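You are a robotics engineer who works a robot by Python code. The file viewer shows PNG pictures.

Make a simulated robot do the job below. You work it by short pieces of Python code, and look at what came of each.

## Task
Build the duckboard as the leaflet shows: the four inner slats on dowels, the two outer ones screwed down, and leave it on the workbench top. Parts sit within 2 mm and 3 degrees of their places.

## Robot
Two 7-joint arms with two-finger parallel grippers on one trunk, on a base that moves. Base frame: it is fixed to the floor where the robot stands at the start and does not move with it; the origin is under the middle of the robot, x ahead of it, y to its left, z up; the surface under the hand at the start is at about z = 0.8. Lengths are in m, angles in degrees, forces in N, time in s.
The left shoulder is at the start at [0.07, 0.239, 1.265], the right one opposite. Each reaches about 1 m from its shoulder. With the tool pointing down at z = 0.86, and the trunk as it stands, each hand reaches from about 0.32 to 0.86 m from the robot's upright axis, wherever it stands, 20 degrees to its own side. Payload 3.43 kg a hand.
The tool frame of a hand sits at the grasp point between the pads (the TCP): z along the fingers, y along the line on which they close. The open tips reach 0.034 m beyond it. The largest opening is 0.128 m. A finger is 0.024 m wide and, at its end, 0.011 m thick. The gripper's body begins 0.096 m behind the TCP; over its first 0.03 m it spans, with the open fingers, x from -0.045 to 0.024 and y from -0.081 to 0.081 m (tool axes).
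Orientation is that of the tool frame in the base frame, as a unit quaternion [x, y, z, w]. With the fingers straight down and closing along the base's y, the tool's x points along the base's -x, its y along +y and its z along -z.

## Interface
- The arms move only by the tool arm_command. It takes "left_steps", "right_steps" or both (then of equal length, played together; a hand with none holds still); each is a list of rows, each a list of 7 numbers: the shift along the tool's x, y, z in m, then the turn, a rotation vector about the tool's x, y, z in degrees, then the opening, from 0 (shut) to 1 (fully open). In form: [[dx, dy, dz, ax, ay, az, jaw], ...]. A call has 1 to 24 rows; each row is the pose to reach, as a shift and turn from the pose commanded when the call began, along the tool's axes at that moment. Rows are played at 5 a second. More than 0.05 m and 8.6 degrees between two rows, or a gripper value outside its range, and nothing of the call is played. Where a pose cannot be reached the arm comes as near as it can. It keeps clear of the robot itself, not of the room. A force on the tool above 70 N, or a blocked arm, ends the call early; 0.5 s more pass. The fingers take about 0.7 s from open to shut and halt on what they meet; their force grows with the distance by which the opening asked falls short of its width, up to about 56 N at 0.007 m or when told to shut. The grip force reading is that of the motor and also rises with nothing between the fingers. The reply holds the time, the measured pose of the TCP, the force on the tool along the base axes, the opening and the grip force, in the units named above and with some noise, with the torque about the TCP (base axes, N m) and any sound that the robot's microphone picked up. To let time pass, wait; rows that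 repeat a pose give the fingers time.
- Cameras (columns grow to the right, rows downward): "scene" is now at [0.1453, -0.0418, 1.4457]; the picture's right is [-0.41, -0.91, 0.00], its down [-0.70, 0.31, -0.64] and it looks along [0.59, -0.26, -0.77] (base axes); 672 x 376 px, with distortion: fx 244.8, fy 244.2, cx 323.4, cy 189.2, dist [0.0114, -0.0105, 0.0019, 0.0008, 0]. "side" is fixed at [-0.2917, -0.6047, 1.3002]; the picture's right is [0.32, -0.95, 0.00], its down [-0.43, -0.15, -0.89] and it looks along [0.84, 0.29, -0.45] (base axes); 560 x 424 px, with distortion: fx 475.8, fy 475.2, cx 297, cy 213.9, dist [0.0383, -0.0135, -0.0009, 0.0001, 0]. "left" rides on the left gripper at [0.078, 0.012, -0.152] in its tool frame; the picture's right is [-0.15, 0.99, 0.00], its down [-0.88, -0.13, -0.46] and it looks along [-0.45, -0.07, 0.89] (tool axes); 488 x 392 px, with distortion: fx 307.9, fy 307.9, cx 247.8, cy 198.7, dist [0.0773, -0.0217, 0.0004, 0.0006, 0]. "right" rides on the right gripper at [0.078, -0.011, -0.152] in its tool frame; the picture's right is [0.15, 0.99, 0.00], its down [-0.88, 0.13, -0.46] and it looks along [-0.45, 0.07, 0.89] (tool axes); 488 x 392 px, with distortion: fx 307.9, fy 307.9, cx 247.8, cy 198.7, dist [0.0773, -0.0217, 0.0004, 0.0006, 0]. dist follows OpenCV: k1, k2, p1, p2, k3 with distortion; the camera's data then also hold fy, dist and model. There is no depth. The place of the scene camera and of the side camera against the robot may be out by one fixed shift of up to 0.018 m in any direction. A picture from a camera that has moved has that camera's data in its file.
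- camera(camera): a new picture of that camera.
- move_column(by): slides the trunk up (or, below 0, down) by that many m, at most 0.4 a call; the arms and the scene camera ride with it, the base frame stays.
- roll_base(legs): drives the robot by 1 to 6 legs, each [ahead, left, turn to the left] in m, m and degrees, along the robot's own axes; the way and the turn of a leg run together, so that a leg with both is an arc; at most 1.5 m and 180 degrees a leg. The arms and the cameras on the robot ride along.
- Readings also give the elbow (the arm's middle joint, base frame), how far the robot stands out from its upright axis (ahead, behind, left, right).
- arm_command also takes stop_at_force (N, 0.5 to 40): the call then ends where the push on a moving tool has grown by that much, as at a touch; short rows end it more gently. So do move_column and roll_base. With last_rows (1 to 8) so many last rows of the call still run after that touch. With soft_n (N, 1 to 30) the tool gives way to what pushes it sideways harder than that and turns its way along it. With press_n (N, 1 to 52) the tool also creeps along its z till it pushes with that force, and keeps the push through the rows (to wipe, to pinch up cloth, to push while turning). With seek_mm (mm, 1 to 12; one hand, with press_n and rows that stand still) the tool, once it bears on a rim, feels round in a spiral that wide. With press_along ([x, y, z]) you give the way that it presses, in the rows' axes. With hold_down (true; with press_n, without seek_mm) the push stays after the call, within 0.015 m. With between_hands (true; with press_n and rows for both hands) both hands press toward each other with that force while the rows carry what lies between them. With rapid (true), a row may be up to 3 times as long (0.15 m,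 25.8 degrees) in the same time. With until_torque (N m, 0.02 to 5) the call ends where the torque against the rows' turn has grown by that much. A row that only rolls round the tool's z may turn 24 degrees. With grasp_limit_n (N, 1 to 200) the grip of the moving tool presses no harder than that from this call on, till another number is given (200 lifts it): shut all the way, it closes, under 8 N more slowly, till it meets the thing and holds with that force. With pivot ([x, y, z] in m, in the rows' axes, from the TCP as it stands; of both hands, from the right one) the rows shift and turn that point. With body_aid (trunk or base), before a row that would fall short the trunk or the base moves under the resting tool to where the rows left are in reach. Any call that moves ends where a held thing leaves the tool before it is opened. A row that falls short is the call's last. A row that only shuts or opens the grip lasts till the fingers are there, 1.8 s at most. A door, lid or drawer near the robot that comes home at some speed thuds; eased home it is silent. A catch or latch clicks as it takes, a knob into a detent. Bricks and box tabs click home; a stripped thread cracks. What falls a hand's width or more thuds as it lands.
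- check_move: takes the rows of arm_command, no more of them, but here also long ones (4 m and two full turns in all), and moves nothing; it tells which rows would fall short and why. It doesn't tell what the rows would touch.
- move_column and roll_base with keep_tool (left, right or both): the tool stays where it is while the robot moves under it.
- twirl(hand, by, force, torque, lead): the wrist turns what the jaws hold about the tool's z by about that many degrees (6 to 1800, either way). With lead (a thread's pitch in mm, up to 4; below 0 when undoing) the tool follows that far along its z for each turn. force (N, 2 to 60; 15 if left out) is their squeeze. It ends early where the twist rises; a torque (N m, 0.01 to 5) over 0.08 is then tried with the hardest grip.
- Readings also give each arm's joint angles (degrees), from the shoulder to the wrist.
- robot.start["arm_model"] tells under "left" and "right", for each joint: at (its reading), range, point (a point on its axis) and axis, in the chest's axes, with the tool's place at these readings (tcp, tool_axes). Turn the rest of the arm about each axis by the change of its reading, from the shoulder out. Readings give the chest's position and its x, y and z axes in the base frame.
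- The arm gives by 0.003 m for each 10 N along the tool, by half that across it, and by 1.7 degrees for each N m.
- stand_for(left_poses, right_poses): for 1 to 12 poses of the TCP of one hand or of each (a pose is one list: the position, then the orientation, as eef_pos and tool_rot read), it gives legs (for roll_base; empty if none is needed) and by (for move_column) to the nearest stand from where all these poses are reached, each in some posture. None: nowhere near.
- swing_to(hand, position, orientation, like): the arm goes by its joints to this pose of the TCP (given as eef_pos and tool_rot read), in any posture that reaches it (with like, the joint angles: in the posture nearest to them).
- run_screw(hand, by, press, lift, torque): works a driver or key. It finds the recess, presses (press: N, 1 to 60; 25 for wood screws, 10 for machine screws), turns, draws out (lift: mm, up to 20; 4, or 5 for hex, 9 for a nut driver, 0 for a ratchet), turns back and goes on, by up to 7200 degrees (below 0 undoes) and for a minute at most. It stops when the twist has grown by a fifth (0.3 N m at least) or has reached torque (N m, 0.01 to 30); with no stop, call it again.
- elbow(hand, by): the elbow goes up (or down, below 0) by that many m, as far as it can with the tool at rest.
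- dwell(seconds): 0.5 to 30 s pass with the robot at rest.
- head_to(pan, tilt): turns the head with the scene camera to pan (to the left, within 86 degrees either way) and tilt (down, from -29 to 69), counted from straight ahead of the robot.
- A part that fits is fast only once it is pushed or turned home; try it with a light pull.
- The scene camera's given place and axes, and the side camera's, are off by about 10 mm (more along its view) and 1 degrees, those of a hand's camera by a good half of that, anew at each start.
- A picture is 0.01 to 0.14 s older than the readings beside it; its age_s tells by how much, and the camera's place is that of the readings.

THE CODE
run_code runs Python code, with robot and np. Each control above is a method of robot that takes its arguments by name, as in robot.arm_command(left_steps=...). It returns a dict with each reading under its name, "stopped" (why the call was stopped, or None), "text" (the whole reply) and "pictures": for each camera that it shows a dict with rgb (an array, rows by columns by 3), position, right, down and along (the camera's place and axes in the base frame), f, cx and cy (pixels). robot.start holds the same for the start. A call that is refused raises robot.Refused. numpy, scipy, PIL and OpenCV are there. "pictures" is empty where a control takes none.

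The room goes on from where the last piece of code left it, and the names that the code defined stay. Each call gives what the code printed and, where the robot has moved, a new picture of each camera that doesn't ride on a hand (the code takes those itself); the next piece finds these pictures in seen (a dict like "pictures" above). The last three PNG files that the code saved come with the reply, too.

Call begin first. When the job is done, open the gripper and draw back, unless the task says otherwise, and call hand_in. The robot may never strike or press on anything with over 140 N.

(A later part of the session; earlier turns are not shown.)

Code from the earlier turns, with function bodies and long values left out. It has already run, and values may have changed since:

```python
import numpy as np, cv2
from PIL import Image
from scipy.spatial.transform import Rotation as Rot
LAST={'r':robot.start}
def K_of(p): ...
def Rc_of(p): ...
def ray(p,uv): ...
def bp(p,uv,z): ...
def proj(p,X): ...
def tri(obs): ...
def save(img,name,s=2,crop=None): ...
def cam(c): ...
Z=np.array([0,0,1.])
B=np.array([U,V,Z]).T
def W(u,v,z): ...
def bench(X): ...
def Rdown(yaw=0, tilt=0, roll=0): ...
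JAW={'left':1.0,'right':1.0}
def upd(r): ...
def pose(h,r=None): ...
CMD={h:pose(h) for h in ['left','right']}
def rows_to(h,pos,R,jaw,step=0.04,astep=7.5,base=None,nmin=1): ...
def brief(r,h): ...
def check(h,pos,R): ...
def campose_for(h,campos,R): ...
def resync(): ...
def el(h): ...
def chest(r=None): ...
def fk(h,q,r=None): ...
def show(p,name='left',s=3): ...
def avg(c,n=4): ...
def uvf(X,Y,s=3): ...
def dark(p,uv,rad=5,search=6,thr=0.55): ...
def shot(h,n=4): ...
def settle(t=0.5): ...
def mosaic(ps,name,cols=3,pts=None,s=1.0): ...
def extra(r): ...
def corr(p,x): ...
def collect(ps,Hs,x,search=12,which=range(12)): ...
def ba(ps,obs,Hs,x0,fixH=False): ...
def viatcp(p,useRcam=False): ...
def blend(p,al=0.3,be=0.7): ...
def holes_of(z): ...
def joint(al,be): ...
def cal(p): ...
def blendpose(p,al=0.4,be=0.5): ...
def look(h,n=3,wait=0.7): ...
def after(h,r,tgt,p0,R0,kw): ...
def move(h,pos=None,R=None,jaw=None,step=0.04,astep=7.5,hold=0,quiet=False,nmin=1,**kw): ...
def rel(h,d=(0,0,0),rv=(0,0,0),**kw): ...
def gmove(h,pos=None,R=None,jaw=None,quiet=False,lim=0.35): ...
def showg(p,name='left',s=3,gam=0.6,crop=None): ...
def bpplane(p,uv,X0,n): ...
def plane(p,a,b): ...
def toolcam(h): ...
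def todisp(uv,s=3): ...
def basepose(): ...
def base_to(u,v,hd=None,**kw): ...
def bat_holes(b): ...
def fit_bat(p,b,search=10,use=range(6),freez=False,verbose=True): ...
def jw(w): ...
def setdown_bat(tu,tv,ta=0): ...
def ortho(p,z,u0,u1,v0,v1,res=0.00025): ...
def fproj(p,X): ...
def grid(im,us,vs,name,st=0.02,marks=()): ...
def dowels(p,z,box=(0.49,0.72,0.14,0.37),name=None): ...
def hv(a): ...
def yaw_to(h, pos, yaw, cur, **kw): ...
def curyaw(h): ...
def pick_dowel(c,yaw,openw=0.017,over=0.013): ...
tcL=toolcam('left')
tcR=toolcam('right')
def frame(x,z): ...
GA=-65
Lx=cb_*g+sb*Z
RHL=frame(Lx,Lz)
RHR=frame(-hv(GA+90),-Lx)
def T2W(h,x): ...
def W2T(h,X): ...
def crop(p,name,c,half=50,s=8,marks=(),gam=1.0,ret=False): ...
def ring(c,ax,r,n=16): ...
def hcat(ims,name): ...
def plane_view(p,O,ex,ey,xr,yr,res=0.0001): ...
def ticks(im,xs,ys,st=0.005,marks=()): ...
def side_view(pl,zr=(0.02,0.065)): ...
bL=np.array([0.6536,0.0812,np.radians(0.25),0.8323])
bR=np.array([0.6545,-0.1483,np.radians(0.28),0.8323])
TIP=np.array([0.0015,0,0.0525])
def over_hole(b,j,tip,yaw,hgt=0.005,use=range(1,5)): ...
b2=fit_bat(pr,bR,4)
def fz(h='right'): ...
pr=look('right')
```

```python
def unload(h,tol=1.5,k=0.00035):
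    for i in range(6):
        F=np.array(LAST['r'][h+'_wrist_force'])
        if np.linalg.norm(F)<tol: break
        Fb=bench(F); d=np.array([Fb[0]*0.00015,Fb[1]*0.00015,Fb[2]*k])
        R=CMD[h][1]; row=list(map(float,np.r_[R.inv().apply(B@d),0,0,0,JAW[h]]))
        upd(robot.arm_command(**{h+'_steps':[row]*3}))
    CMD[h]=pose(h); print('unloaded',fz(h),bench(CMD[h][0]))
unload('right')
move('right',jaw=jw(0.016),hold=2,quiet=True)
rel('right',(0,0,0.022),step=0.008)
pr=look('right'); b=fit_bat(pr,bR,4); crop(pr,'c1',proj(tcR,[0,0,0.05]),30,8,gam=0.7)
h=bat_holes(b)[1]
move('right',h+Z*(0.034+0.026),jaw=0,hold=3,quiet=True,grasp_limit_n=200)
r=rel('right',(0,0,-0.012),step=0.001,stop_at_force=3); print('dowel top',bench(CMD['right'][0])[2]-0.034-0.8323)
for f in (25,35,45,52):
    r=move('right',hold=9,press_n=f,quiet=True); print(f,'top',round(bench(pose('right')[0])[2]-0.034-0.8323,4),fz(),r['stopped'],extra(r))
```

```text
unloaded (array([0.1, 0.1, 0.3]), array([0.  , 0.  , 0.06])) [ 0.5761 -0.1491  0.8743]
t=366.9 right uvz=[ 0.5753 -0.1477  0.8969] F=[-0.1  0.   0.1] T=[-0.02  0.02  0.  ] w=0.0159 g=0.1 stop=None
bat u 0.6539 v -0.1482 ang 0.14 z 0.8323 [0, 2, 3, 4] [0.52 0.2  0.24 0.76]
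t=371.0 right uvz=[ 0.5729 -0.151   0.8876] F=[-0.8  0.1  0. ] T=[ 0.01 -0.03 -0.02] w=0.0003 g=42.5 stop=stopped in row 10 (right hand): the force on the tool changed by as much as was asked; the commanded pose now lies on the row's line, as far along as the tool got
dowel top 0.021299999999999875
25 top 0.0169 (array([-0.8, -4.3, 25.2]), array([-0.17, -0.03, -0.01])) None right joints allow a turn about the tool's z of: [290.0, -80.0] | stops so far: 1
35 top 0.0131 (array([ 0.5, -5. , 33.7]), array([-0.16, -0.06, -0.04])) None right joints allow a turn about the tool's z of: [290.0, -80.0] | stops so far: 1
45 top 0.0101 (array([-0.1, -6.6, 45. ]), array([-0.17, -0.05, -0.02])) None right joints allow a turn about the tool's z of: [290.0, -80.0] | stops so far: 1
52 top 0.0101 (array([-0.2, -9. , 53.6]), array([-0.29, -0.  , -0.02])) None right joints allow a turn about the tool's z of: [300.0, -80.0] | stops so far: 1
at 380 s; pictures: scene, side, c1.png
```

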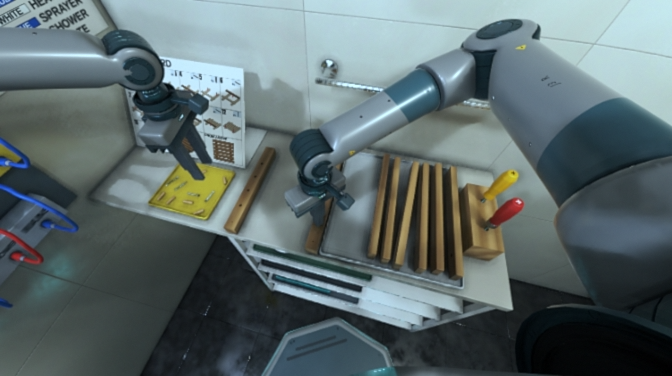

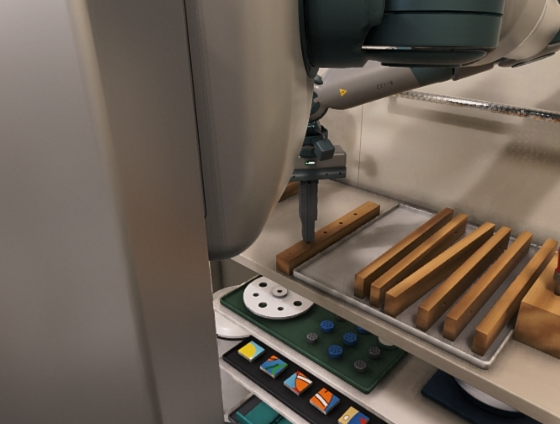

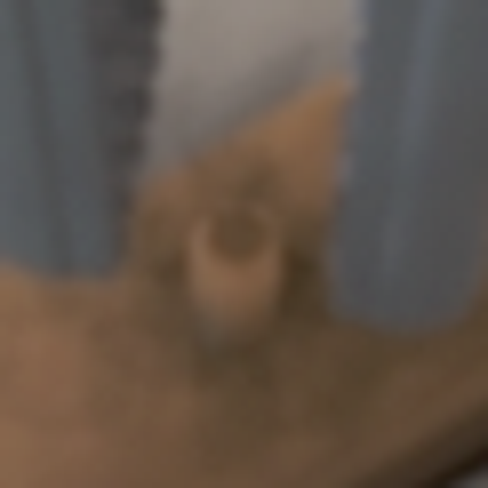

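```python
unload('right')
rel('right',(0,0,0.05),step=0.02,quiet=True)
HO=W(0.62,-0.08,0.96); pHL=HO-RHL.apply([0.012,0,0.030]); pHR=HO+Lx*(0.034+0.005)
def to_handover(jr=0.03):
    gmove('right',pHR+Lx*0.08,RHR,jaw=jw(jr),quiet=True)
    cy=curyaw('left')
    t=bench(CMD['left'][0]); gmove('left',W(min(t[0],0.62),min(t[1],0.26),0.93),None,quiet=True)
    yaw_to('left',W(0.60,0.15,0.96),GA+180,cy)
    gmove('left',pHL,RHL)
def woodmask(im):
    f=cv2.GaussianBlur(im,(0,0),1).astype(float)+1; R_,G_,B_=f[...,0],f[...,1],f[...,2]
    return ((R_-G_)/np.maximum(R_-B_,1)>0.35)&(B_/R_<0.72)&(R_>45)
def align_right(xe=0.0285,ze=0.027):
    look('left',n=1); look('right',n=1,wait=0)
    E=T2W('left',[xe,0,ze]); ax=CMD['left'][1].apply([1,0,0]); yl=CMD['left'][1].apply([0,1,0])
    Rr=frame(-yl*np.sign(yl@hv(GA+90)),-ax)
    move('right',E+ax*(0.034+0.004),Rr,jaw=jw(0.026),step=0.02,quiet=True)
    pl=look('left'); pr=look('right',wait=0); e=W2T('right',T2W('left',[xe,0,ze])); print('predicted end',e)
    q=dict(tcR,rgb=pr['rgb'])
    im,xs,ys=plane_view(q,np.array([0,0,e[2]]),np.array([0,-1.,0]),np.array([1.,0,0]),(-0.016,0.016),(-0.014,0.018))
    return e,im,xs,ys,pl,pr
gmove('right',W(0.64,-0.22,1.03),Rdown(30,0),quiet=True)
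pick_dowel((0.556,0.2506),94.2)
p=look('left'); I0,_=crop(p,None,proj(tcL,[0.01,0,0.03]),40,5,proj(tcL,ring([0.0285,0,0.028],[1,0,0],0.0035)),ret=True)
to_handover()
e,im,xs,ys,pl,pr=align_right()
hcat([I0,ticks(im,xs,ys,marks=[(-e[1],e[0])]),Image.fromarray((woodmask(im)*255).astype(np.uint8)).convert('RGB')],'c1')
```

```text
unloaded (array([-0.1,  0.1,  0.6]), array([-0.02,  0.  ,  0.  ])) [ 0.5731 -0.1515  0.877 ]
t=390.3 left uvz=[0.5554 0.2642 0.8849] F=[-1.2 -0.9  0.1] T=[0.03 0.   0.  ] w=0.0400 g=0.1 stop=None
  elbow [0.259  0.3357 1.2798] [91.3, 40.2, -118.3, 91.2, 90.4, -62.3, 115.0]
[  0.5553   0.2495 -85.3996   0.0294   0.0076]
t=395.3 left uvz=[0.5542 0.2643 0.8397] F=[-0.6 -0.4  0.2] T=[ 0.03  0.   -0.03] w=0.0174 g=0.0 stop=stopped in row 12 (left hand): the force on the tool changed by as much as was asked; the commanded pose now lies on the row's line, as far along as the tool got
t=397.2 left uvz=[0.5543 0.2647 0.8416] F=[-0.4 -0.1  0.1] T=[ 0.04 -0.01  0.02] w=0.0062 g=38.7 stop=None
t=398.5 left uvz=[0.5533 0.2633 0.8901] F=[-0.3  1.1  0.3] T=[-0.01 -0.02  0.01] w=0.0062 g=39.3 stop=None
t=405.1 left uvz=[0.6006 0.148  0.9583] F=[-0.4  0.3 -0.2] T=[0.02 0.03 0.01] w=0.0062 g=38.8 stop=None
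  elbow [0.3253 0.3014 1.3278] [98.1, 29.9, -117.1, 97.9, 93.7, -66.5, 150.6]
t=408.8 left uvz=[ 0.6073 -0.0527  0.9695] F=[ 0.3 -0.7  0. ] T=[0.01 0.   0.  ] w=0.0062 g=38.2 stop=None
  elbow [0.2767 0.3208 1.2097] [76.8, 37.0, -100.0, 109.9, 100.9, -31.8, 143.7]
predicted end [ 0.     -0.0014  0.0381]
at 412 s; pictures: scene, side, c1.png
```

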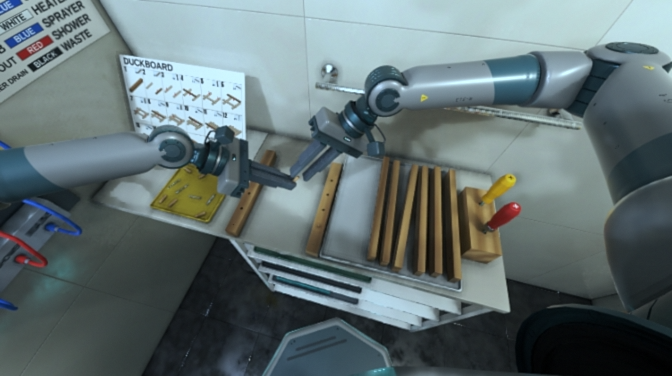

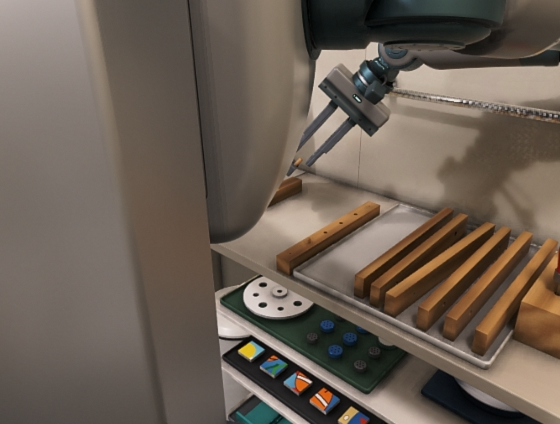

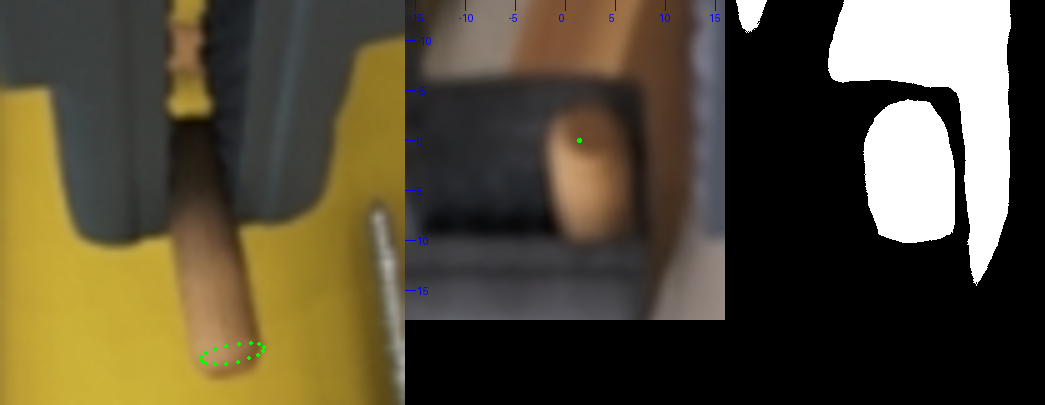

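```python
def end_blob(pr,z,guess):
    q=dict(tcR,rgb=pr['rgb'])
    im,xs,ys=plane_view(q,np.array([0,0,z]),np.array([0,-1.,0]),np.array([1.,0,0]),(-0.016,0.016),(-0.014,0.018))
    m=cv2.morphologyEx(woodmask(im).astype(np.uint8),cv2.MORPH_OPEN,np.ones((25,25),np.uint8))
    n,lab,st,cen=cv2.connectedComponentsWithStats(m); best=None
    for i in range(1,n):
        if not 4000<st[i,4]<16000 or st[i,2]>115: continue
        yy,xx=np.nonzero(lab==i); top=np.percentile(ys[yy],0.5); sel=ys[yy]<top+0.007
        c=np.array([top+0.0032,-xs[xx[sel]].mean(),z]); dd=np.linalg.norm(c[:2]-guess[:2])
        if dd<0.007 and (best is None or dd<best[0]): best=(dd,c)
    c=None if best is None else best[1]
    return c,ticks(im,xs,ys,marks=[] if c is None else [(-c[1],c[0])])
def take_dowel(e,pr,c=None):
    if c is None: c,I0=end_blob(pr,e[2],e)
    print('end',c); assert c is not None
    move('right',T2W('right',[c[0],c[1],e[2]-0.034+0.0115]),step=0.005,quiet=True)
    settle(0.5); pr=shot('right'); c2,I1=end_blob(pr,0.0225,np.zeros(3)); print('end in the jaws',c2)
    r=move('right',jaw=0,hold=3,grasp_limit_n=40); assert 0.005<r['right_width']<0.0075
    move('left',jaw=jw(0.024),hold=2,quiet=True)
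    move('left',T2W('left',[0,0,-0.035]),step=0.015,quiet=True)
    pl=look('left'); pr=look('right',wait=0)
    im,xs,ys=side_view(pl); print('left cam in right tool',W2T('right',pl['position']))
    x=0 if c2 is None else c2[0]
    I2,_=crop(pr,None,proj(tcR,[0,0,0.04]),28,8,list(proj(tcR,ring([x,0,0.0225],[0,0,1],0.0035)))+list(proj(tcR,ring([x,0,0.0525],[0,0,1],0.0035))),ret=True,gam=0.7)
    hcat([I1,ticks(im,xs,ys),I2],'c1'); return c2
c2=take_dowel(e,pr)
```

```text
end [-0.0006 -0.0023  0.0381]
end in the jaws [ 0.0004 -0.0001  0.0225]
t=415.0 right uvz=[ 0.6311 -0.1013  0.9918] F=[ 2.1 -0.4 -0.1] T=[-0.01 -0.03 -0.03] w=0.0061 g=44.3 stop=None
left cam in right tool [ 0.0151  0.1996 -0.0223]
at 418 s; pictures: scene, side, c1.png
```

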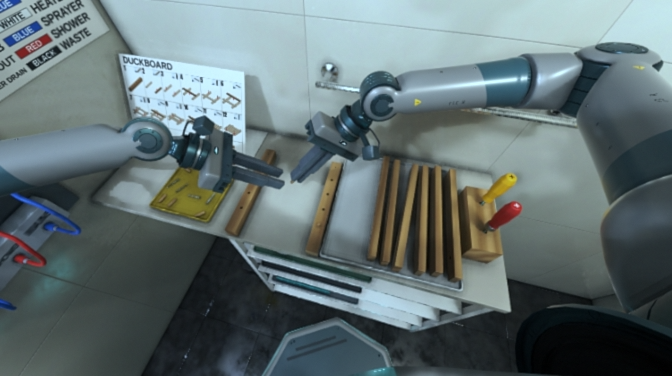

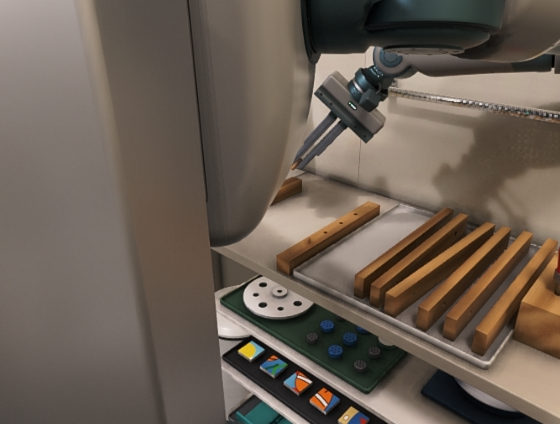

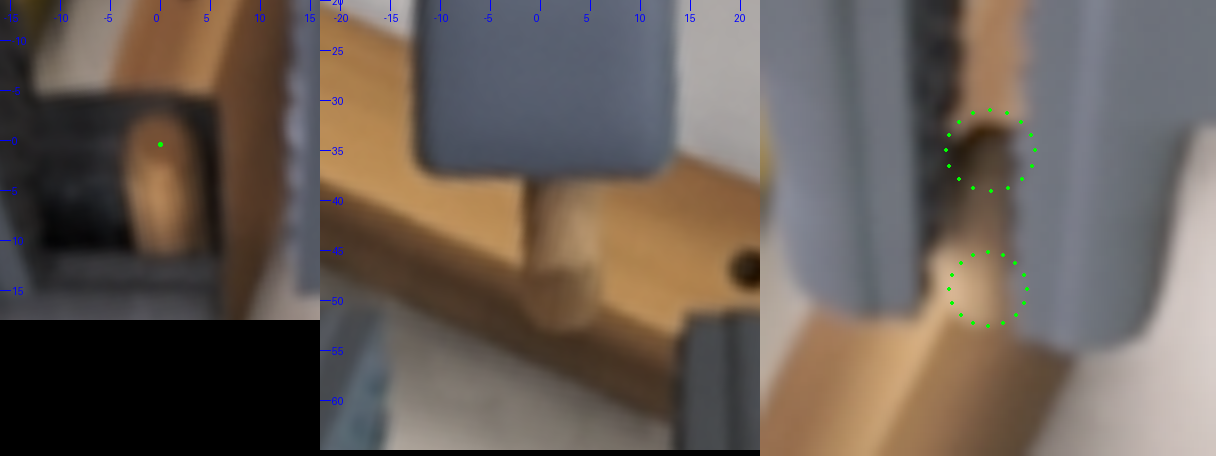

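```python
ZB=0.8323
def park_left():
    gmove('left',W(0.60,0.16,1.0),Rdown(100,0),jaw=jw(0.04),quiet=True)
    gmove('left',W(0.58,0.30,0.98),Rdown(60,0))
def insert_dowel(b,j,tip,yaw=50,use=range(6)):
    R=Rdown(yaw,0); h=bat_holes(b)[j]
    gmove('right',h+Z*0.05-R.apply(tip),R,quiet=True)
    b,pr=over_hole(b,j,tip,yaw,use=use)
    r=rel('right',(0,0,-0.016),step=0.001,stop_at_force=4,quiet=True)
    dep=ZB-bench(T2W('right',tip))[2]; print('tip depth at 4 N',round(dep,4))
    if dep<0.0025: return False,b
    r=move('right',hold=7,press_n=24,quiet=True); dep=ZB-bench(pose('right')[0]+pose('right')[1].apply(tip))[2]; print('depth at 24 N',round(dep,4),fz())
    if dep<0.008: unload('right'); return False,b
    unload('right')
    move('right',jaw=jw(0.016),hold=2,quiet=True)
    rel('right',(0,0,0.022),step=0.008,quiet=True)
    pr=look('right'); bb=fit_bat(pr,b,4,use); b=b if bb is None else bb
    h=bat_holes(b)[j]
    move('right',h+Z*(0.034+0.024),jaw=0,hold=3,quiet=True,grasp_limit_n=200)
    r=rel('right',(0,0,-0.012),step=0.001,stop_at_force=3,quiet=True); print('dowel top',round(bench(CMD['right'][0])[2]-0.034-ZB,4))
    for f in (44,50):
        r=move('right',hold=11 if f<50 else 6,press_n=f,quiet=True); print(f,'top',round(bench(pose('right')[0])[2]-0.034-ZB,4),fz(),r['stopped'])
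    unload('right'); rel('right',(0,0,0.05),step=0.02,quiet=True)
    return True,b
move('right',T2W('right',[0,0,-0.03]),quiet=True)
park_left()
ok,b=insert_dowel(bL,1,np.array([0.0008,0,0.0525])); print(ok)
```

```text
t=425.7 left uvz=[0.5809 0.3006 0.9797] F=[1.5 0.2 0.3] T=[-0.01 -0.01  0.  ] w=0.0406 g=0.1 stop=None
  elbow [0.2548 0.3385 1.3199] [95.3, 40.9, -112.0, 85.7, 95.4, -71.8, 73.2]
bat u 0.6538 v 0.0815 ang 0.21 z 0.8323 [0, 1, 2, 3, 4, 5] [0.07 0.39 0.14 0.06 0.44 0.36]
bat u 0.6538 v 0.0806 ang 0.11 z 0.8323 [0, 2, 3, 4] [0.11 0.22 0.13 0.22]
tip depth at 4 N 0.0043
depth at 24 N 0.0129 (array([-0.1, -4.2, 20.4]), array([-0.09,  0.01, -0.02]))
unloaded (array([ 0.5,  0.4, -0.4]), array([ 0.03, -0.02,  0.03])) [0.5727 0.082  0.8722]
bat u 0.6532 v 0.0801 ang 0.16 z 0.8323 [0, 2, 3, 4] [0.23 0.13 0.1  0.52]
dowel top 0.0192
44 top 0.01 (array([-0.6, -5. , 42.4]), array([-0.19, -0.06, -0.05])) None
50 top 0.0099 (array([-2.2, -8. , 51.2]), array([-0.25, -0.03, -0.02])) None
unloaded (array([-0.3, -0.6,  0.5]), array([-0.02,  0.01,  0.01])) [0.5718 0.0795 0.8766]
True
at 455 s; pictures: scene, side
```

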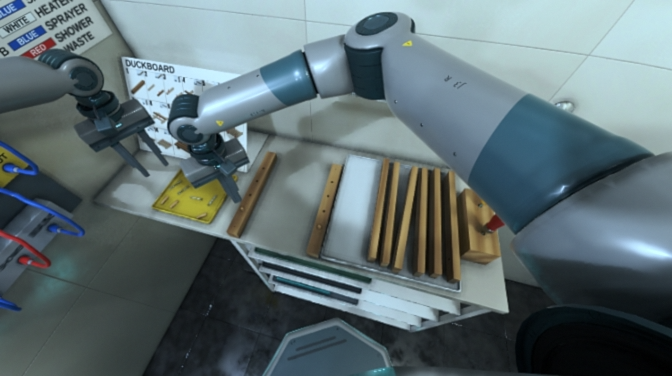

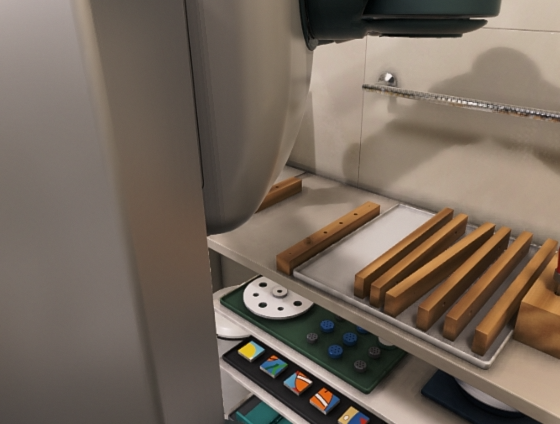

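```python
print(basepose(),LAST['r']['chest position'],LAST['r']['trunk travel left (down, up)'])
gmove('right',W(0.62,-0.035,1.02),Rdown(0,-5),jaw=1,quiet=True)
p=look('right'); show(p,'c2',2); b1=fit_bat(p,bL,5,(0,2,3,4,5)); b2=fit_bat(p,bR,5,(0,2,3,4,5))
gmove('right',W(0.68,-0.405,1.08),Rdown(0,-5))
p=look('right'); im,us,vs=ortho(p,0.848,0.49,0.89,-0.56,-0.26,0.0004); grid(im,us,vs,'c1'); SL0=p
```

```text
(np.float64(0.14524925612563805), np.float64(-0.29414415444633396), np.float64(30.0)) [0.0287, -0.3293, 1.305] [-0.785, 0.155]
bat u 0.6521 v 0.0822 ang 0.24 z 0.8323 [0, 2, 3, 4] [0.21 0.1  0.2  0.03]
bat u 0.6529 v -0.1488 ang 0.49 z 0.8323 [0, 2, 4] [0.01 0.02 0.05]
t=461.3 right uvz=[ 0.6794 -0.4059  1.077 ] F=[-0.2  0.7 -0.2] T=[ 0.02 -0.01  0.02] w=0.1281 g=0.0 stop=None
  elbow [ 0.6565 -0.7456  1.3298] [99.1, 73.8, -99.8, 133.2, -84.1, 87.3, -90.9]
at 462 s; pictures: scene, side, c2.png, c1.png
```

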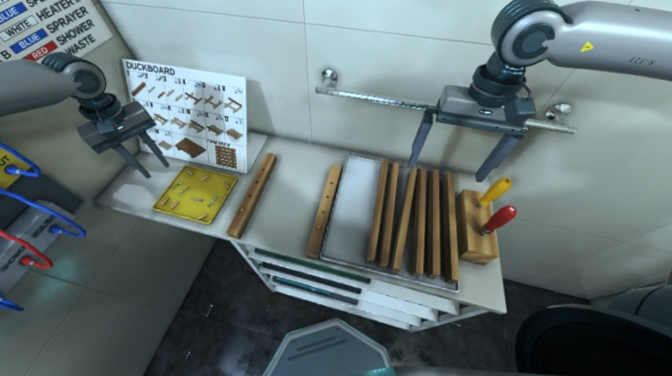

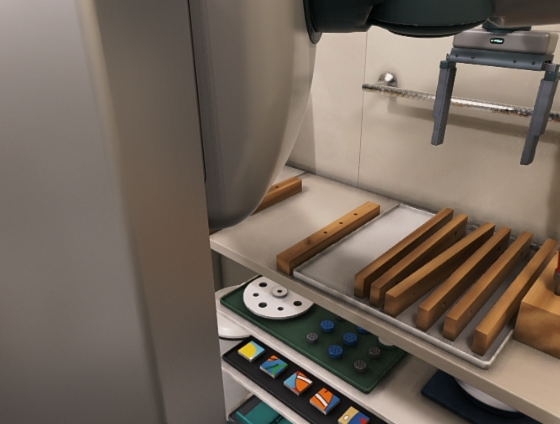

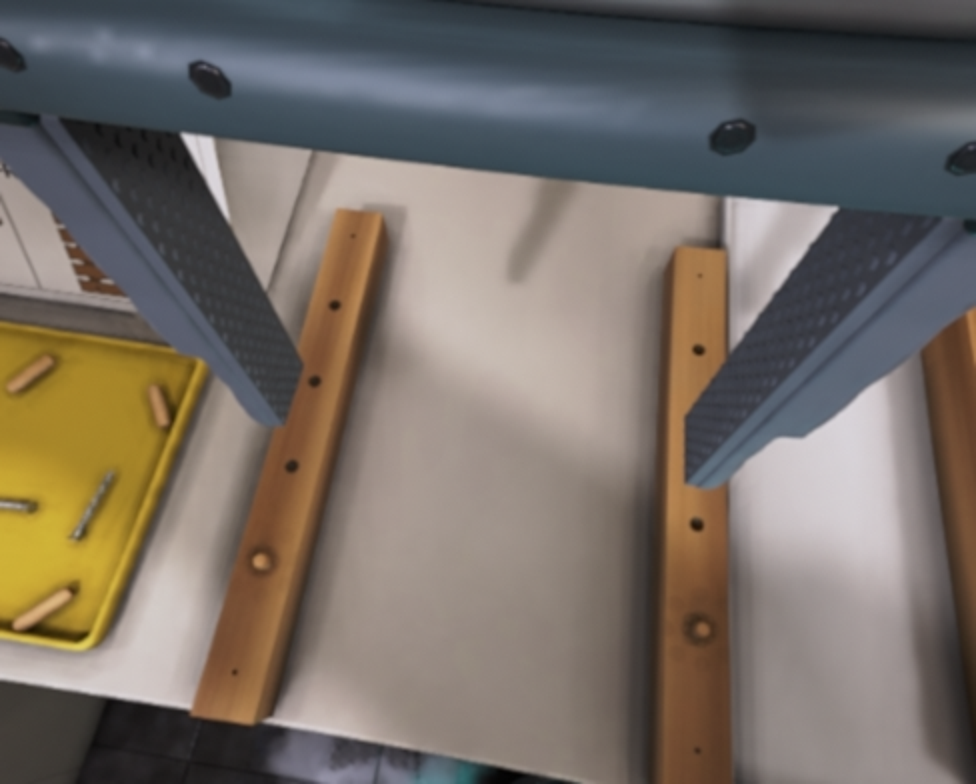

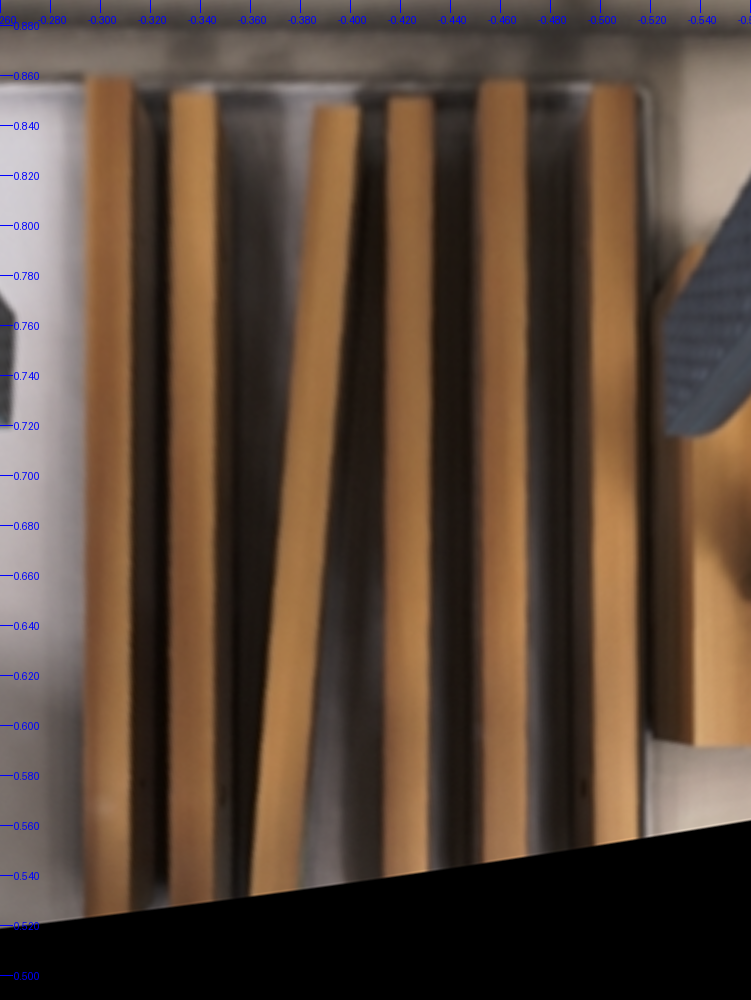

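```python
def slat_edges(p,u0,u1,vguess,ang=0,z=0.848,half=0.009):
    # centre line of a slat's top edge face, from brightness steps in the rectified picture
    uc=(u0+u1)/2; O=W(uc,vguess,z); ex=hv(ang); ey=hv(ang+90)
    im,ys,xs=plane_view(p,O,ey,ex,(-0.02,0.02),(u0-uc,u1-uc),0.0002)
    g=cv2.GaussianBlur(im[...,0].astype(np.float32),(0,0),2); pts=[]
    for i in range(10,len(xs)-10,25):
        row=g[i-10:i+10].mean(0); d=np.gradient(row); lo=(np.abs(ys+half)<0.004); hi=(np.abs(ys-half)<0.004)
        a=ys[lo][np.abs(d[lo]).argmax()]; b_=ys[hi][np.abs(d[hi]).argmax()]
        if abs(b_-a-2*half)<0.002: pts.append((xs[i],(a+b_)/2,b_-a))
    pts=np.array(pts); k,c=np.polyfit(pts[:,0],pts[:,1],1); print('edges',len(pts),pts[:,2].mean().round(4),np.std(pts[:,1]-k*pts[:,0]-c).round(4))
    return O+ey*c, ang+np.degrees(np.arctan(k))
SLEN=0.338
def pick_slat(v,uback,ang=0,off=-0.105,flip=False,openw=0.027):
    ug=uback-SLEN/2+off; yaw=ang-(180 if flip else 0)
    yaw_to('right',W(ug,v,1.06),yaw,curyaw('right'),jaw=jw(0.06))
    gmove('right',W(ug,v,0.91),Rdown(yaw,0),quiet=True)
    p=look('right'); u0,u1=(ug-0.045,ug+0.09) if not flip else (ug-0.055,ug+0.07)
    O,a=slat_edges(p,u0,u1,v+np.tan(np.radians(ang))*((u0+u1)/2-ug),ang); g_=O+hv(a)*(ug-bench(O)[0]); print('grip',bench(g_),a)
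    yaw=a-(180 if flip else 0)
    move('right',g_+Z*0.042,Rdown(yaw,0),jaw=jw(openw),hold=2,quiet=True)
    r=move('right',g_+Z*0.014,step=0.003,stop_at_force=4)
    if r['stopped']: return False
    r=move('right',jaw=0,hold=3,grasp_limit_n=200)
    rel('right',(0,0,0.06),step=0.012)
    return True
gmove('right',W(0.60,-0.42,1.07),Rdown(0,0),quiet=True)
ok=pick_slat(-0.4617,0.858)
p=look('right'); show(p,'c1',2)
```

```text
SHORT 0.0271 1.8 [98.1, 75.5, -99.1, 144.5, -88.3, 87.4, -81.2] right hand out of reach, approached as far as the arm can: row 3 (row 3: joint 4 at its end (1 is at the shoulder); short by 0.028 m and 2.0 degrees) | right joints allow a turn about the tool's z of: [250.0, -90.0] | stops so far: 1
ABORT None
t=463.1 right uvz=[ 0.6265 -0.4153  1.0733] F=[0.3 0.1 0.4] T=[-0.03  0.01  0.  ] w=0.1281 g=0.1 stop=None
  SHORT 0.0629 1.9 [98.0, 75.9, -99.1, 144.5, -88.3, 87.4, -81.6] right hand out of reach, approached as far as the arm can: row 1 (row 1: joint 4 at its end (1 is at the shoulder); short by 0.03 m and 1.0 degrees) | right joints allow a turn about the tool's z of: [250.0, -90.0] | stops so far: 1
ABORT None
t=464.0 right uvz=[ 0.6267 -0.417   1.0719] F=[0.9 0.5 0.1] T=[-0.01 -0.01  0.  ] w=0.0603 g=0.0 stop=None
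Traceback (most recent call last):
  File "code51", line 28, in <module>
    ok=pick_slat(-0.4617,0.858)
  File "code51", line 16, in pick_slat
    yaw_to('right',W(ug,v,1.06),yaw,curyaw('right'),jaw=jw(0.06))
    ~~~~~~^^^^^^^^^^^^^^^^^^^^^^^^^^^^^^^^^^^^^^^^^^^^^^^^^^^^^^^
  File "code38", line 22, in yaw_to
    if r is None: raise RuntimeError('blocked')
                  ^^^^^^^^^^^^^^^^^^^^^^^^^^^^^
RuntimeError: blocked
at 464 s; pictures: scene, side
```

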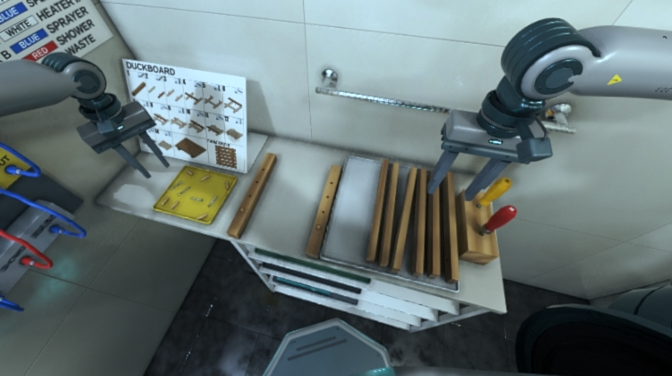

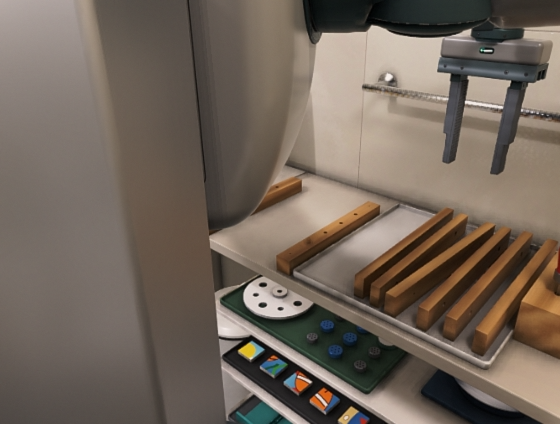

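```python
gmove('right',W(0.64,-0.36,1.0),Rdown(0,0),quiet=True)
r=upd(robot.move_column(by=0.04)); settle(); resync(); print(r['chest position'])
def pick_slat(v,uback,ang=0,off=-0.105,flip=False,openw=0.027):
    ug=uback-SLEN/2+off; yaw=ang-(180 if flip else 0)
    yaw_to('right',W(ug+0.02,-0.30,0.95),yaw,curyaw('right'),jaw=jw(0.06))
    assert gmove('right',W(ug,v,0.91),Rdown(yaw,0),quiet=True)
    p=look('right'); u0,u1=(ug-0.045,ug+0.09) if not flip else (ug-0.055,ug+0.07)
    O,a=slat_edges(p,u0,u1,v+np.tan(np.radians(ang))*((u0+u1)/2-ug),ang); g_=O+hv(a)*(ug-bench(O)[0]); print('grip',bench(g_),a)
    assert abs(a-ang)<1.5 and abs(bench(g_)[1]-v)<0.003
    yaw=a-(180 if flip else 0)
    move('right',g_+Z*0.042,Rdown(yaw,0),jaw=jw(openw),hold=2,quiet=True)
    r=move('right',g_+Z*0.014,step=0.003,stop_at_force=4)
    if r['stopped']: return False
    r=move('right',jaw=0,hold=3,grasp_limit_n=200)
    rel('right',(0,0,0.06),step=0.012)
    return True
ok=pick_slat(-0.4617,0.858)
p=look('right'); show(p,'c1',2)
```

```text
[0.0272, -0.3317, 1.346]
t=468.5 right uvz=[ 0.6032 -0.2984  0.9527] F=[0.  0.2 0.8] T=[ 0.01 -0.02  0.03] w=0.0603 g=0.1 stop=None
  elbow [ 0.7318 -0.5963  1.2784] [79.4, 51.1, -108.5, 136.3, -114.8, 76.8, -61.0]
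edges 27 0.0175 0.0002
grip [ 0.584  -0.4617  0.848 ] 0.1420148891617074
t=474.5 right uvz=[ 0.5851 -0.4612  0.8618] F=[ 1.  -0.8 -0.3] T=[0.01 0.04 0.01] w=0.0274 g=0.0 stop=None
t=475.6 right uvz=[ 0.585  -0.4612  0.8617] F=[-0.4 -0.1  0.5] T=[-0.04 -0.04  0.02] w=0.0171 g=56.1 stop=None
t=477.2 right uvz=[ 0.5833 -0.4622  0.9211] F=[-0.3  0.5 -0.8] T=[ 0.07  0.17 -0.02] w=0.0171 g=56.1 stop=None
at 478 s; pictures: scene, side, c1.png
```

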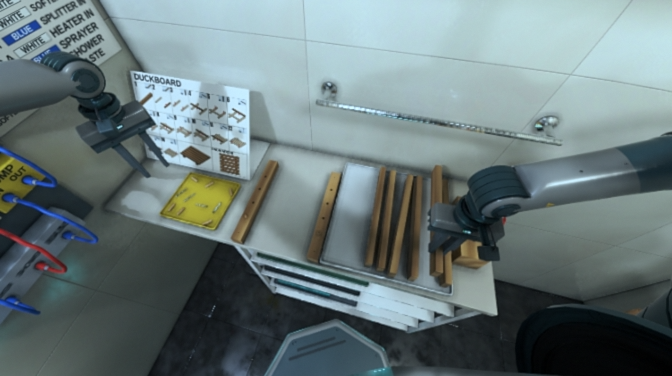

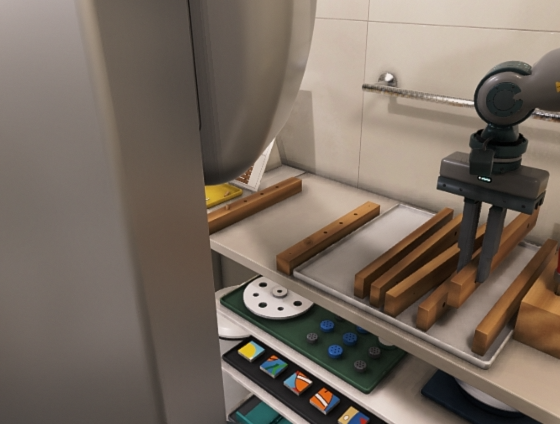

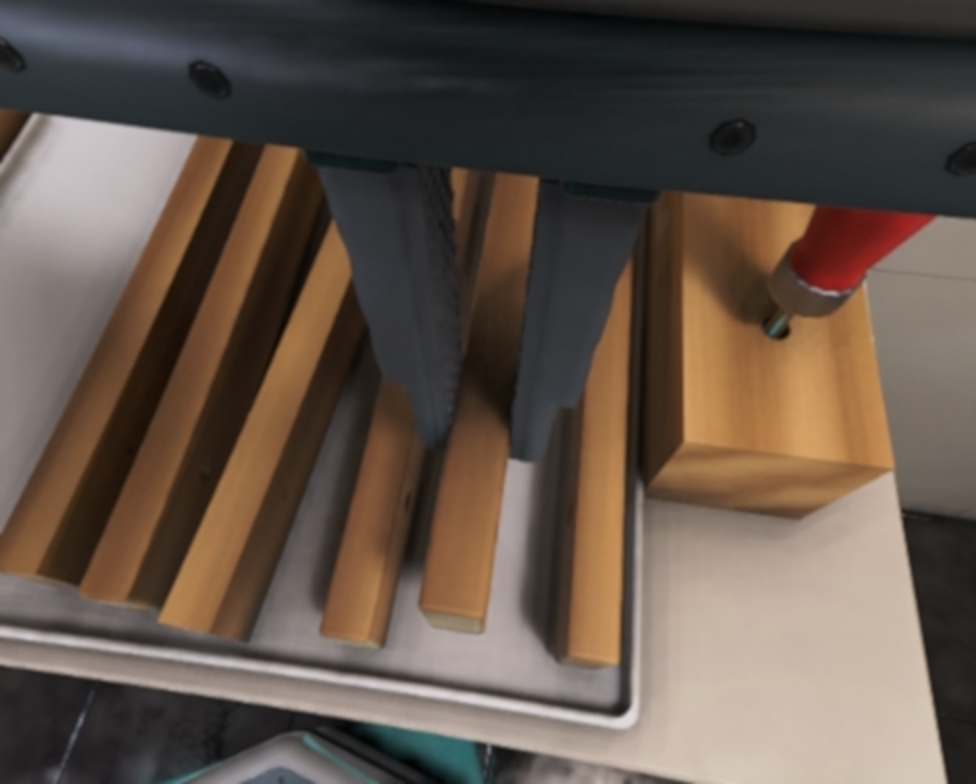

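```python
def near_end(pr,name=None):
    q=dict(tcR,rgb=pr['rgb'])
    im,ys,xs=plane_view(q,np.array([0,0,0.014]),np.array([0,1.,0]),np.array([1.,0,0]),(-0.02,0.02),(0.04,0.09))
    return ticks(im,ys,xs)
I0=near_end(p)
PSI=20; SA=hv(PSI); SG=hv(PSI-90)
SC=W(0.65,-0.09,0.97)
RSR=frame(-SA,(-SG-Z)); RSL=frame(-SA,(SG-Z))
def slat_handover_start(xc,flip=False):
    Rr=RSR
    cen=np.array([xc,0,0.035])
    assert gmove('right',W(0.60,-0.28,0.94),None,quiet=True)
    assert gmove('right',SC-Rr.apply(cen),Rr)
    yaw_to('left',W(0.60,0.20,1.0),PSI,curyaw('left'),jaw=jw(0.062))
    assert gmove('left',SC-RSL.apply([0,0,0.034+0.009+0.03]),RSL)
slat_handover_start(-0.105)
pl=look('left'); pr=look('right',wait=0); show(pl,'c1',2)
hcat([I0,Image.fromarray(pr['rgb'][::-1,::-1]).resize((732,588))],'c2')
```

```text
t=481.8 right uvz=[ 0.5593 -0.1486  0.9944] F=[-0.1  0.  -1.4] T=[-0.03  0.19  0.01] w=0.0171 g=56.2 stop=None
  elbow [ 0.7174 -0.6162  1.2422] [70.4, 52.8, -101.7, 132.6, -123.0, 33.9, -82.9]
t=484.8 left uvz=[0.601  0.2001 1.0003] F=[ 0.  -0.5  0.5] T=[-0.01  0.   -0.07] w=0.0621 g=0.0 stop=None
  elbow [0.3013 0.319  1.3531] [91.5, 34.7, -110.6, 92.9, 90.1, -69.8, 47.8]
t=490.4 left uvz=[ 0.6334 -0.0396  1.0221] F=[ 0.4 -0.6 -0.4] T=[-0.01  0.03 -0.01] w=0.0621 g=0.1 stop=None
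  elbow [0.2999 0.306  1.2554] [75.1, 33.2, -94.1, 101.8, 105.6, -44.0, 45.0]
at 491 s; pictures: scene, side, c1.png, c2.png
```

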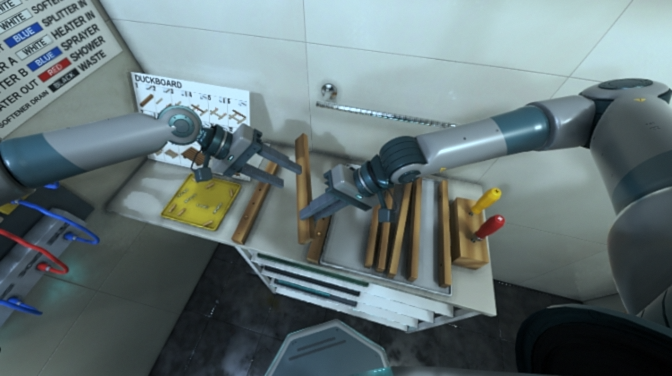

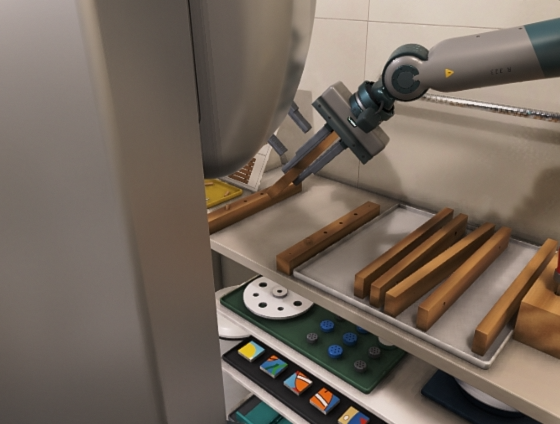

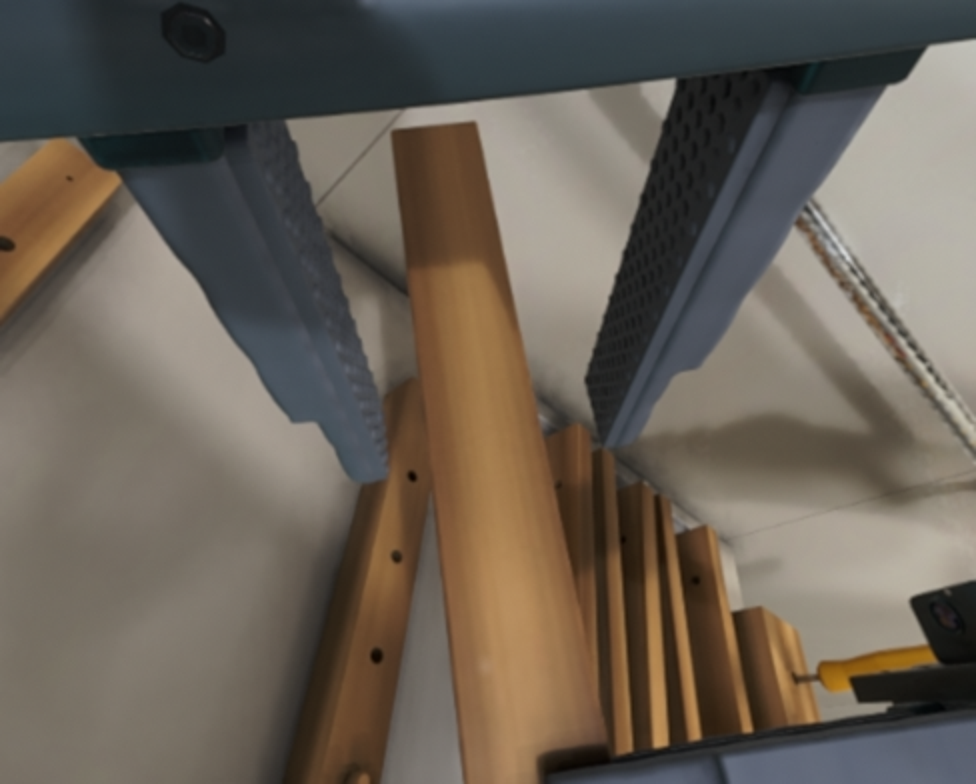

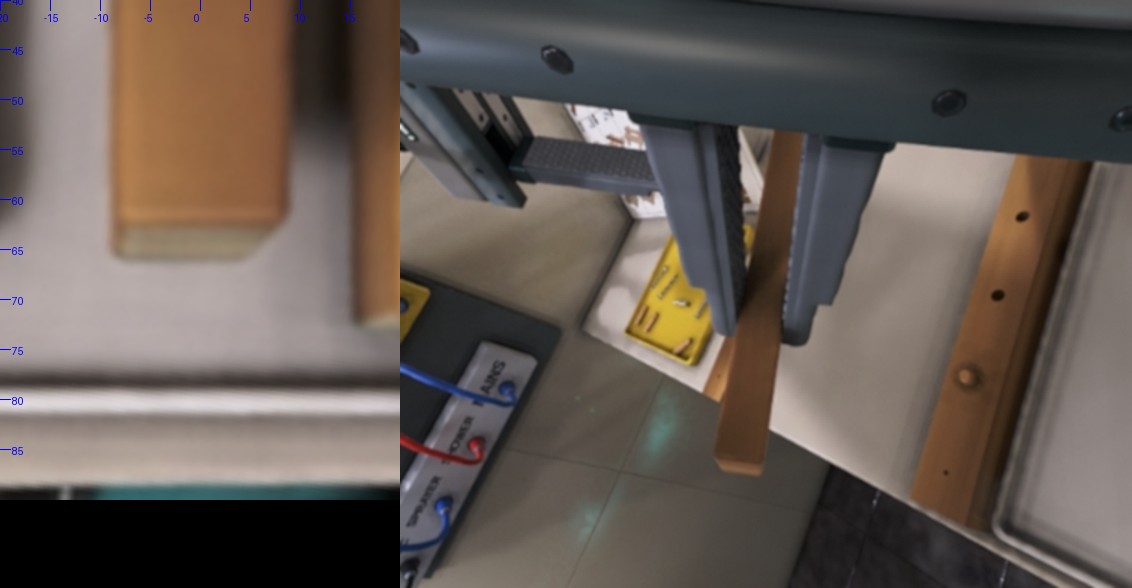

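```python
def face_fit(q,O,ea,eb,xr,half=0.021,tol=0.004,res=0.0002,step=0.005):
    # ea: along the slat, eb: across; returns offset, slope, width
    im,ys,xs=plane_view(q,O,eb,ea,(-half-0.012,half+0.012),xr,res)
    g=cv2.GaussianBlur(im.astype(np.float32),(0,0),2); L=[];Rr=[]
    n=int(step/res)
    for i in range(n//2,len(xs)-n//2,n):
        row=g[i-n//2:i+n//2].mean(0); d=np.linalg.norm(np.gradient(row,axis=0),axis=1)
        for sgn,lst in ((-1,L),(1,Rr)):
            w=np.abs(ys-sgn*half)<tol; k=d[w].argmax()
            if 0<k<w.sum()-1 and d[w][k]>1.0: lst.append((xs[i],ys[w][k]))
    def robust(P):
        P=np.array(P); best=None
        for i in range(len(P)):
            for j in range(i+2,len(P)):
                k=(P[j,1]-P[i,1])/(P[j,0]-P[i,0]); inl=np.abs(P[:,1]-P[i,1]-k*(P[:,0]-P[i,0]))<0.0003
                if abs(k)<0.06 and (best is None or inl.sum()>best.sum()): best=inl
        k,c=np.polyfit(P[best,0],P[best,1],1); return k,c,P[best]
    k1,c1,P1=robust(L); k2,c2,P2=robust(Rr)
    print('edges: n',len(P1),len(P2),'offset %.4f ang %.2f/%.2f width %.4f'%((c1+c2)/2,np.degrees(k1),np.degrees(k2),c2-c1))
    return (c1+c2)/2,(k1+k2)/2,c2-c1,ticks(im,ys,xs,0.01,marks=[(y,x) for x,y in np.vstack([P1,P2])])
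def end_fit(q,O,ea,eb,x0,tol=0.005,half=0.014):
    im,ys,xs=plane_view(q,O,eb,ea,(-half,half),(x0-tol-0.002,x0+tol+0.002),0.0001)
    row=cv2.GaussianBlur(im.astype(np.float32),(0,0),3).mean(1); d=np.linalg.norm(np.gradient(row,axis=0),axis=1); w=np.abs(xs-x0)<tol
    return xs[w][d[w].argmax()]
EX,EY,EZ=np.eye(3)
cen=W2T('left',T2W('right',[-0.1065,0,0.035])); print('predicted centre',cen)
q=dict(tcL,rgb=pl['rgb']); zf=cen[2]-0.009
c,k,w,I=face_fit(q,EZ*zf,EX,EY,(-0.18,0.08)); xe=end_fit(q,EZ*zf,EX,EY,-0.169); print('far end',xe)
I.rotate(90,expand=True).save('c1.png')
```

```text
predicted centre [-0.0031  0.0001  0.0741]
edges: n 43 34 offset 0.0007 ang 0.36/0.56 width 0.0415
far end -0.17140000000000052
at 491 s; pictures: c1.png
```

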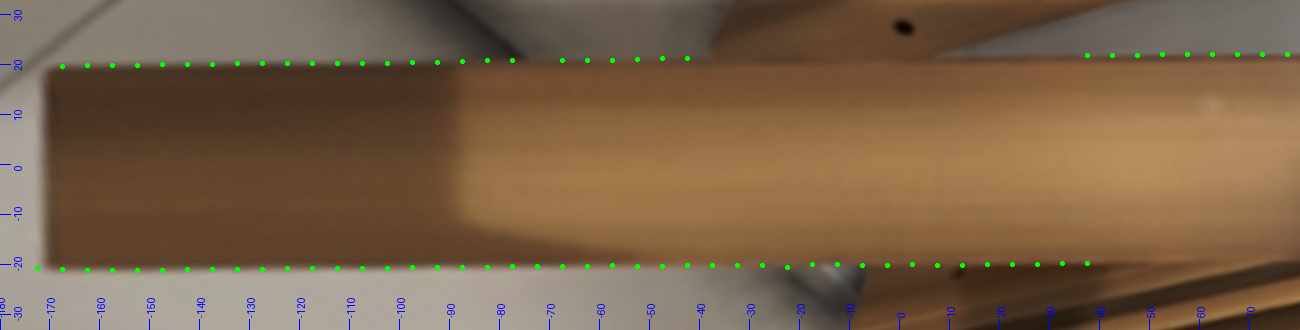

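```python
def slat_take(xc,c,k,zf,cover=0.009):
    Rn=CMD['left'][1]*Rot.from_rotvec([0,0,k]); 
    r=move('left',T2W('left',[xc,c+k*xc,zf-(0.034-cover)]),Rn,step=0.01,jaw=jw(0.056))
    r=move('left',jaw=0,hold=3,grasp_limit_n=200); brief(r,'right'); assert 0.038<r['left_width']<0.043
    move('right',jaw=jw(0.04),hold=2,quiet=True)
    r=move('right',T2W('right',[0,0,-0.07]),step=0.02,quiet=True); brief(r,'left')
slat_take(-0.0027,c,k,zf)
pl=look('left'); q=dict(tcL,rgb=pl['rgb']); c,k,w,I=face_fit(q,EZ*0.025,EX,EY,(-0.10,0.09)); show(pl,'c1',2)
```

```text
t=492.7 left uvz=[ 0.6443 -0.0655  0.9933] F=[ 0.2 -0.2  0.2] T=[0.02 0.04 0.02] w=0.0559 g=0.0 stop=None
t=493.9 left uvz=[ 0.6439 -0.0659  0.9934] F=[ 1.3  0.7 -0.5] T=[-0.14  0.01 -0.12] w=0.0415 g=56.3 stop=None
t=493.9 right uvz=[ 0.5597 -0.1477  0.9956] F=[-2.   0.2 -1.3] T=[0.12 0.2  0.11] w=0.0171 g=56.2 stop=None
t=496.4 left uvz=[ 0.6426 -0.067   0.9941] F=[ 0.  -0.1 -0.1] T=[ 0.05  0.   -0.01] w=0.0415 g=55.7 stop=None
edges: n 30 32 offset 0.0008 ang -0.32/-0.02 width 0.0414
at 497 s; pictures: scene, side, c1.png
```

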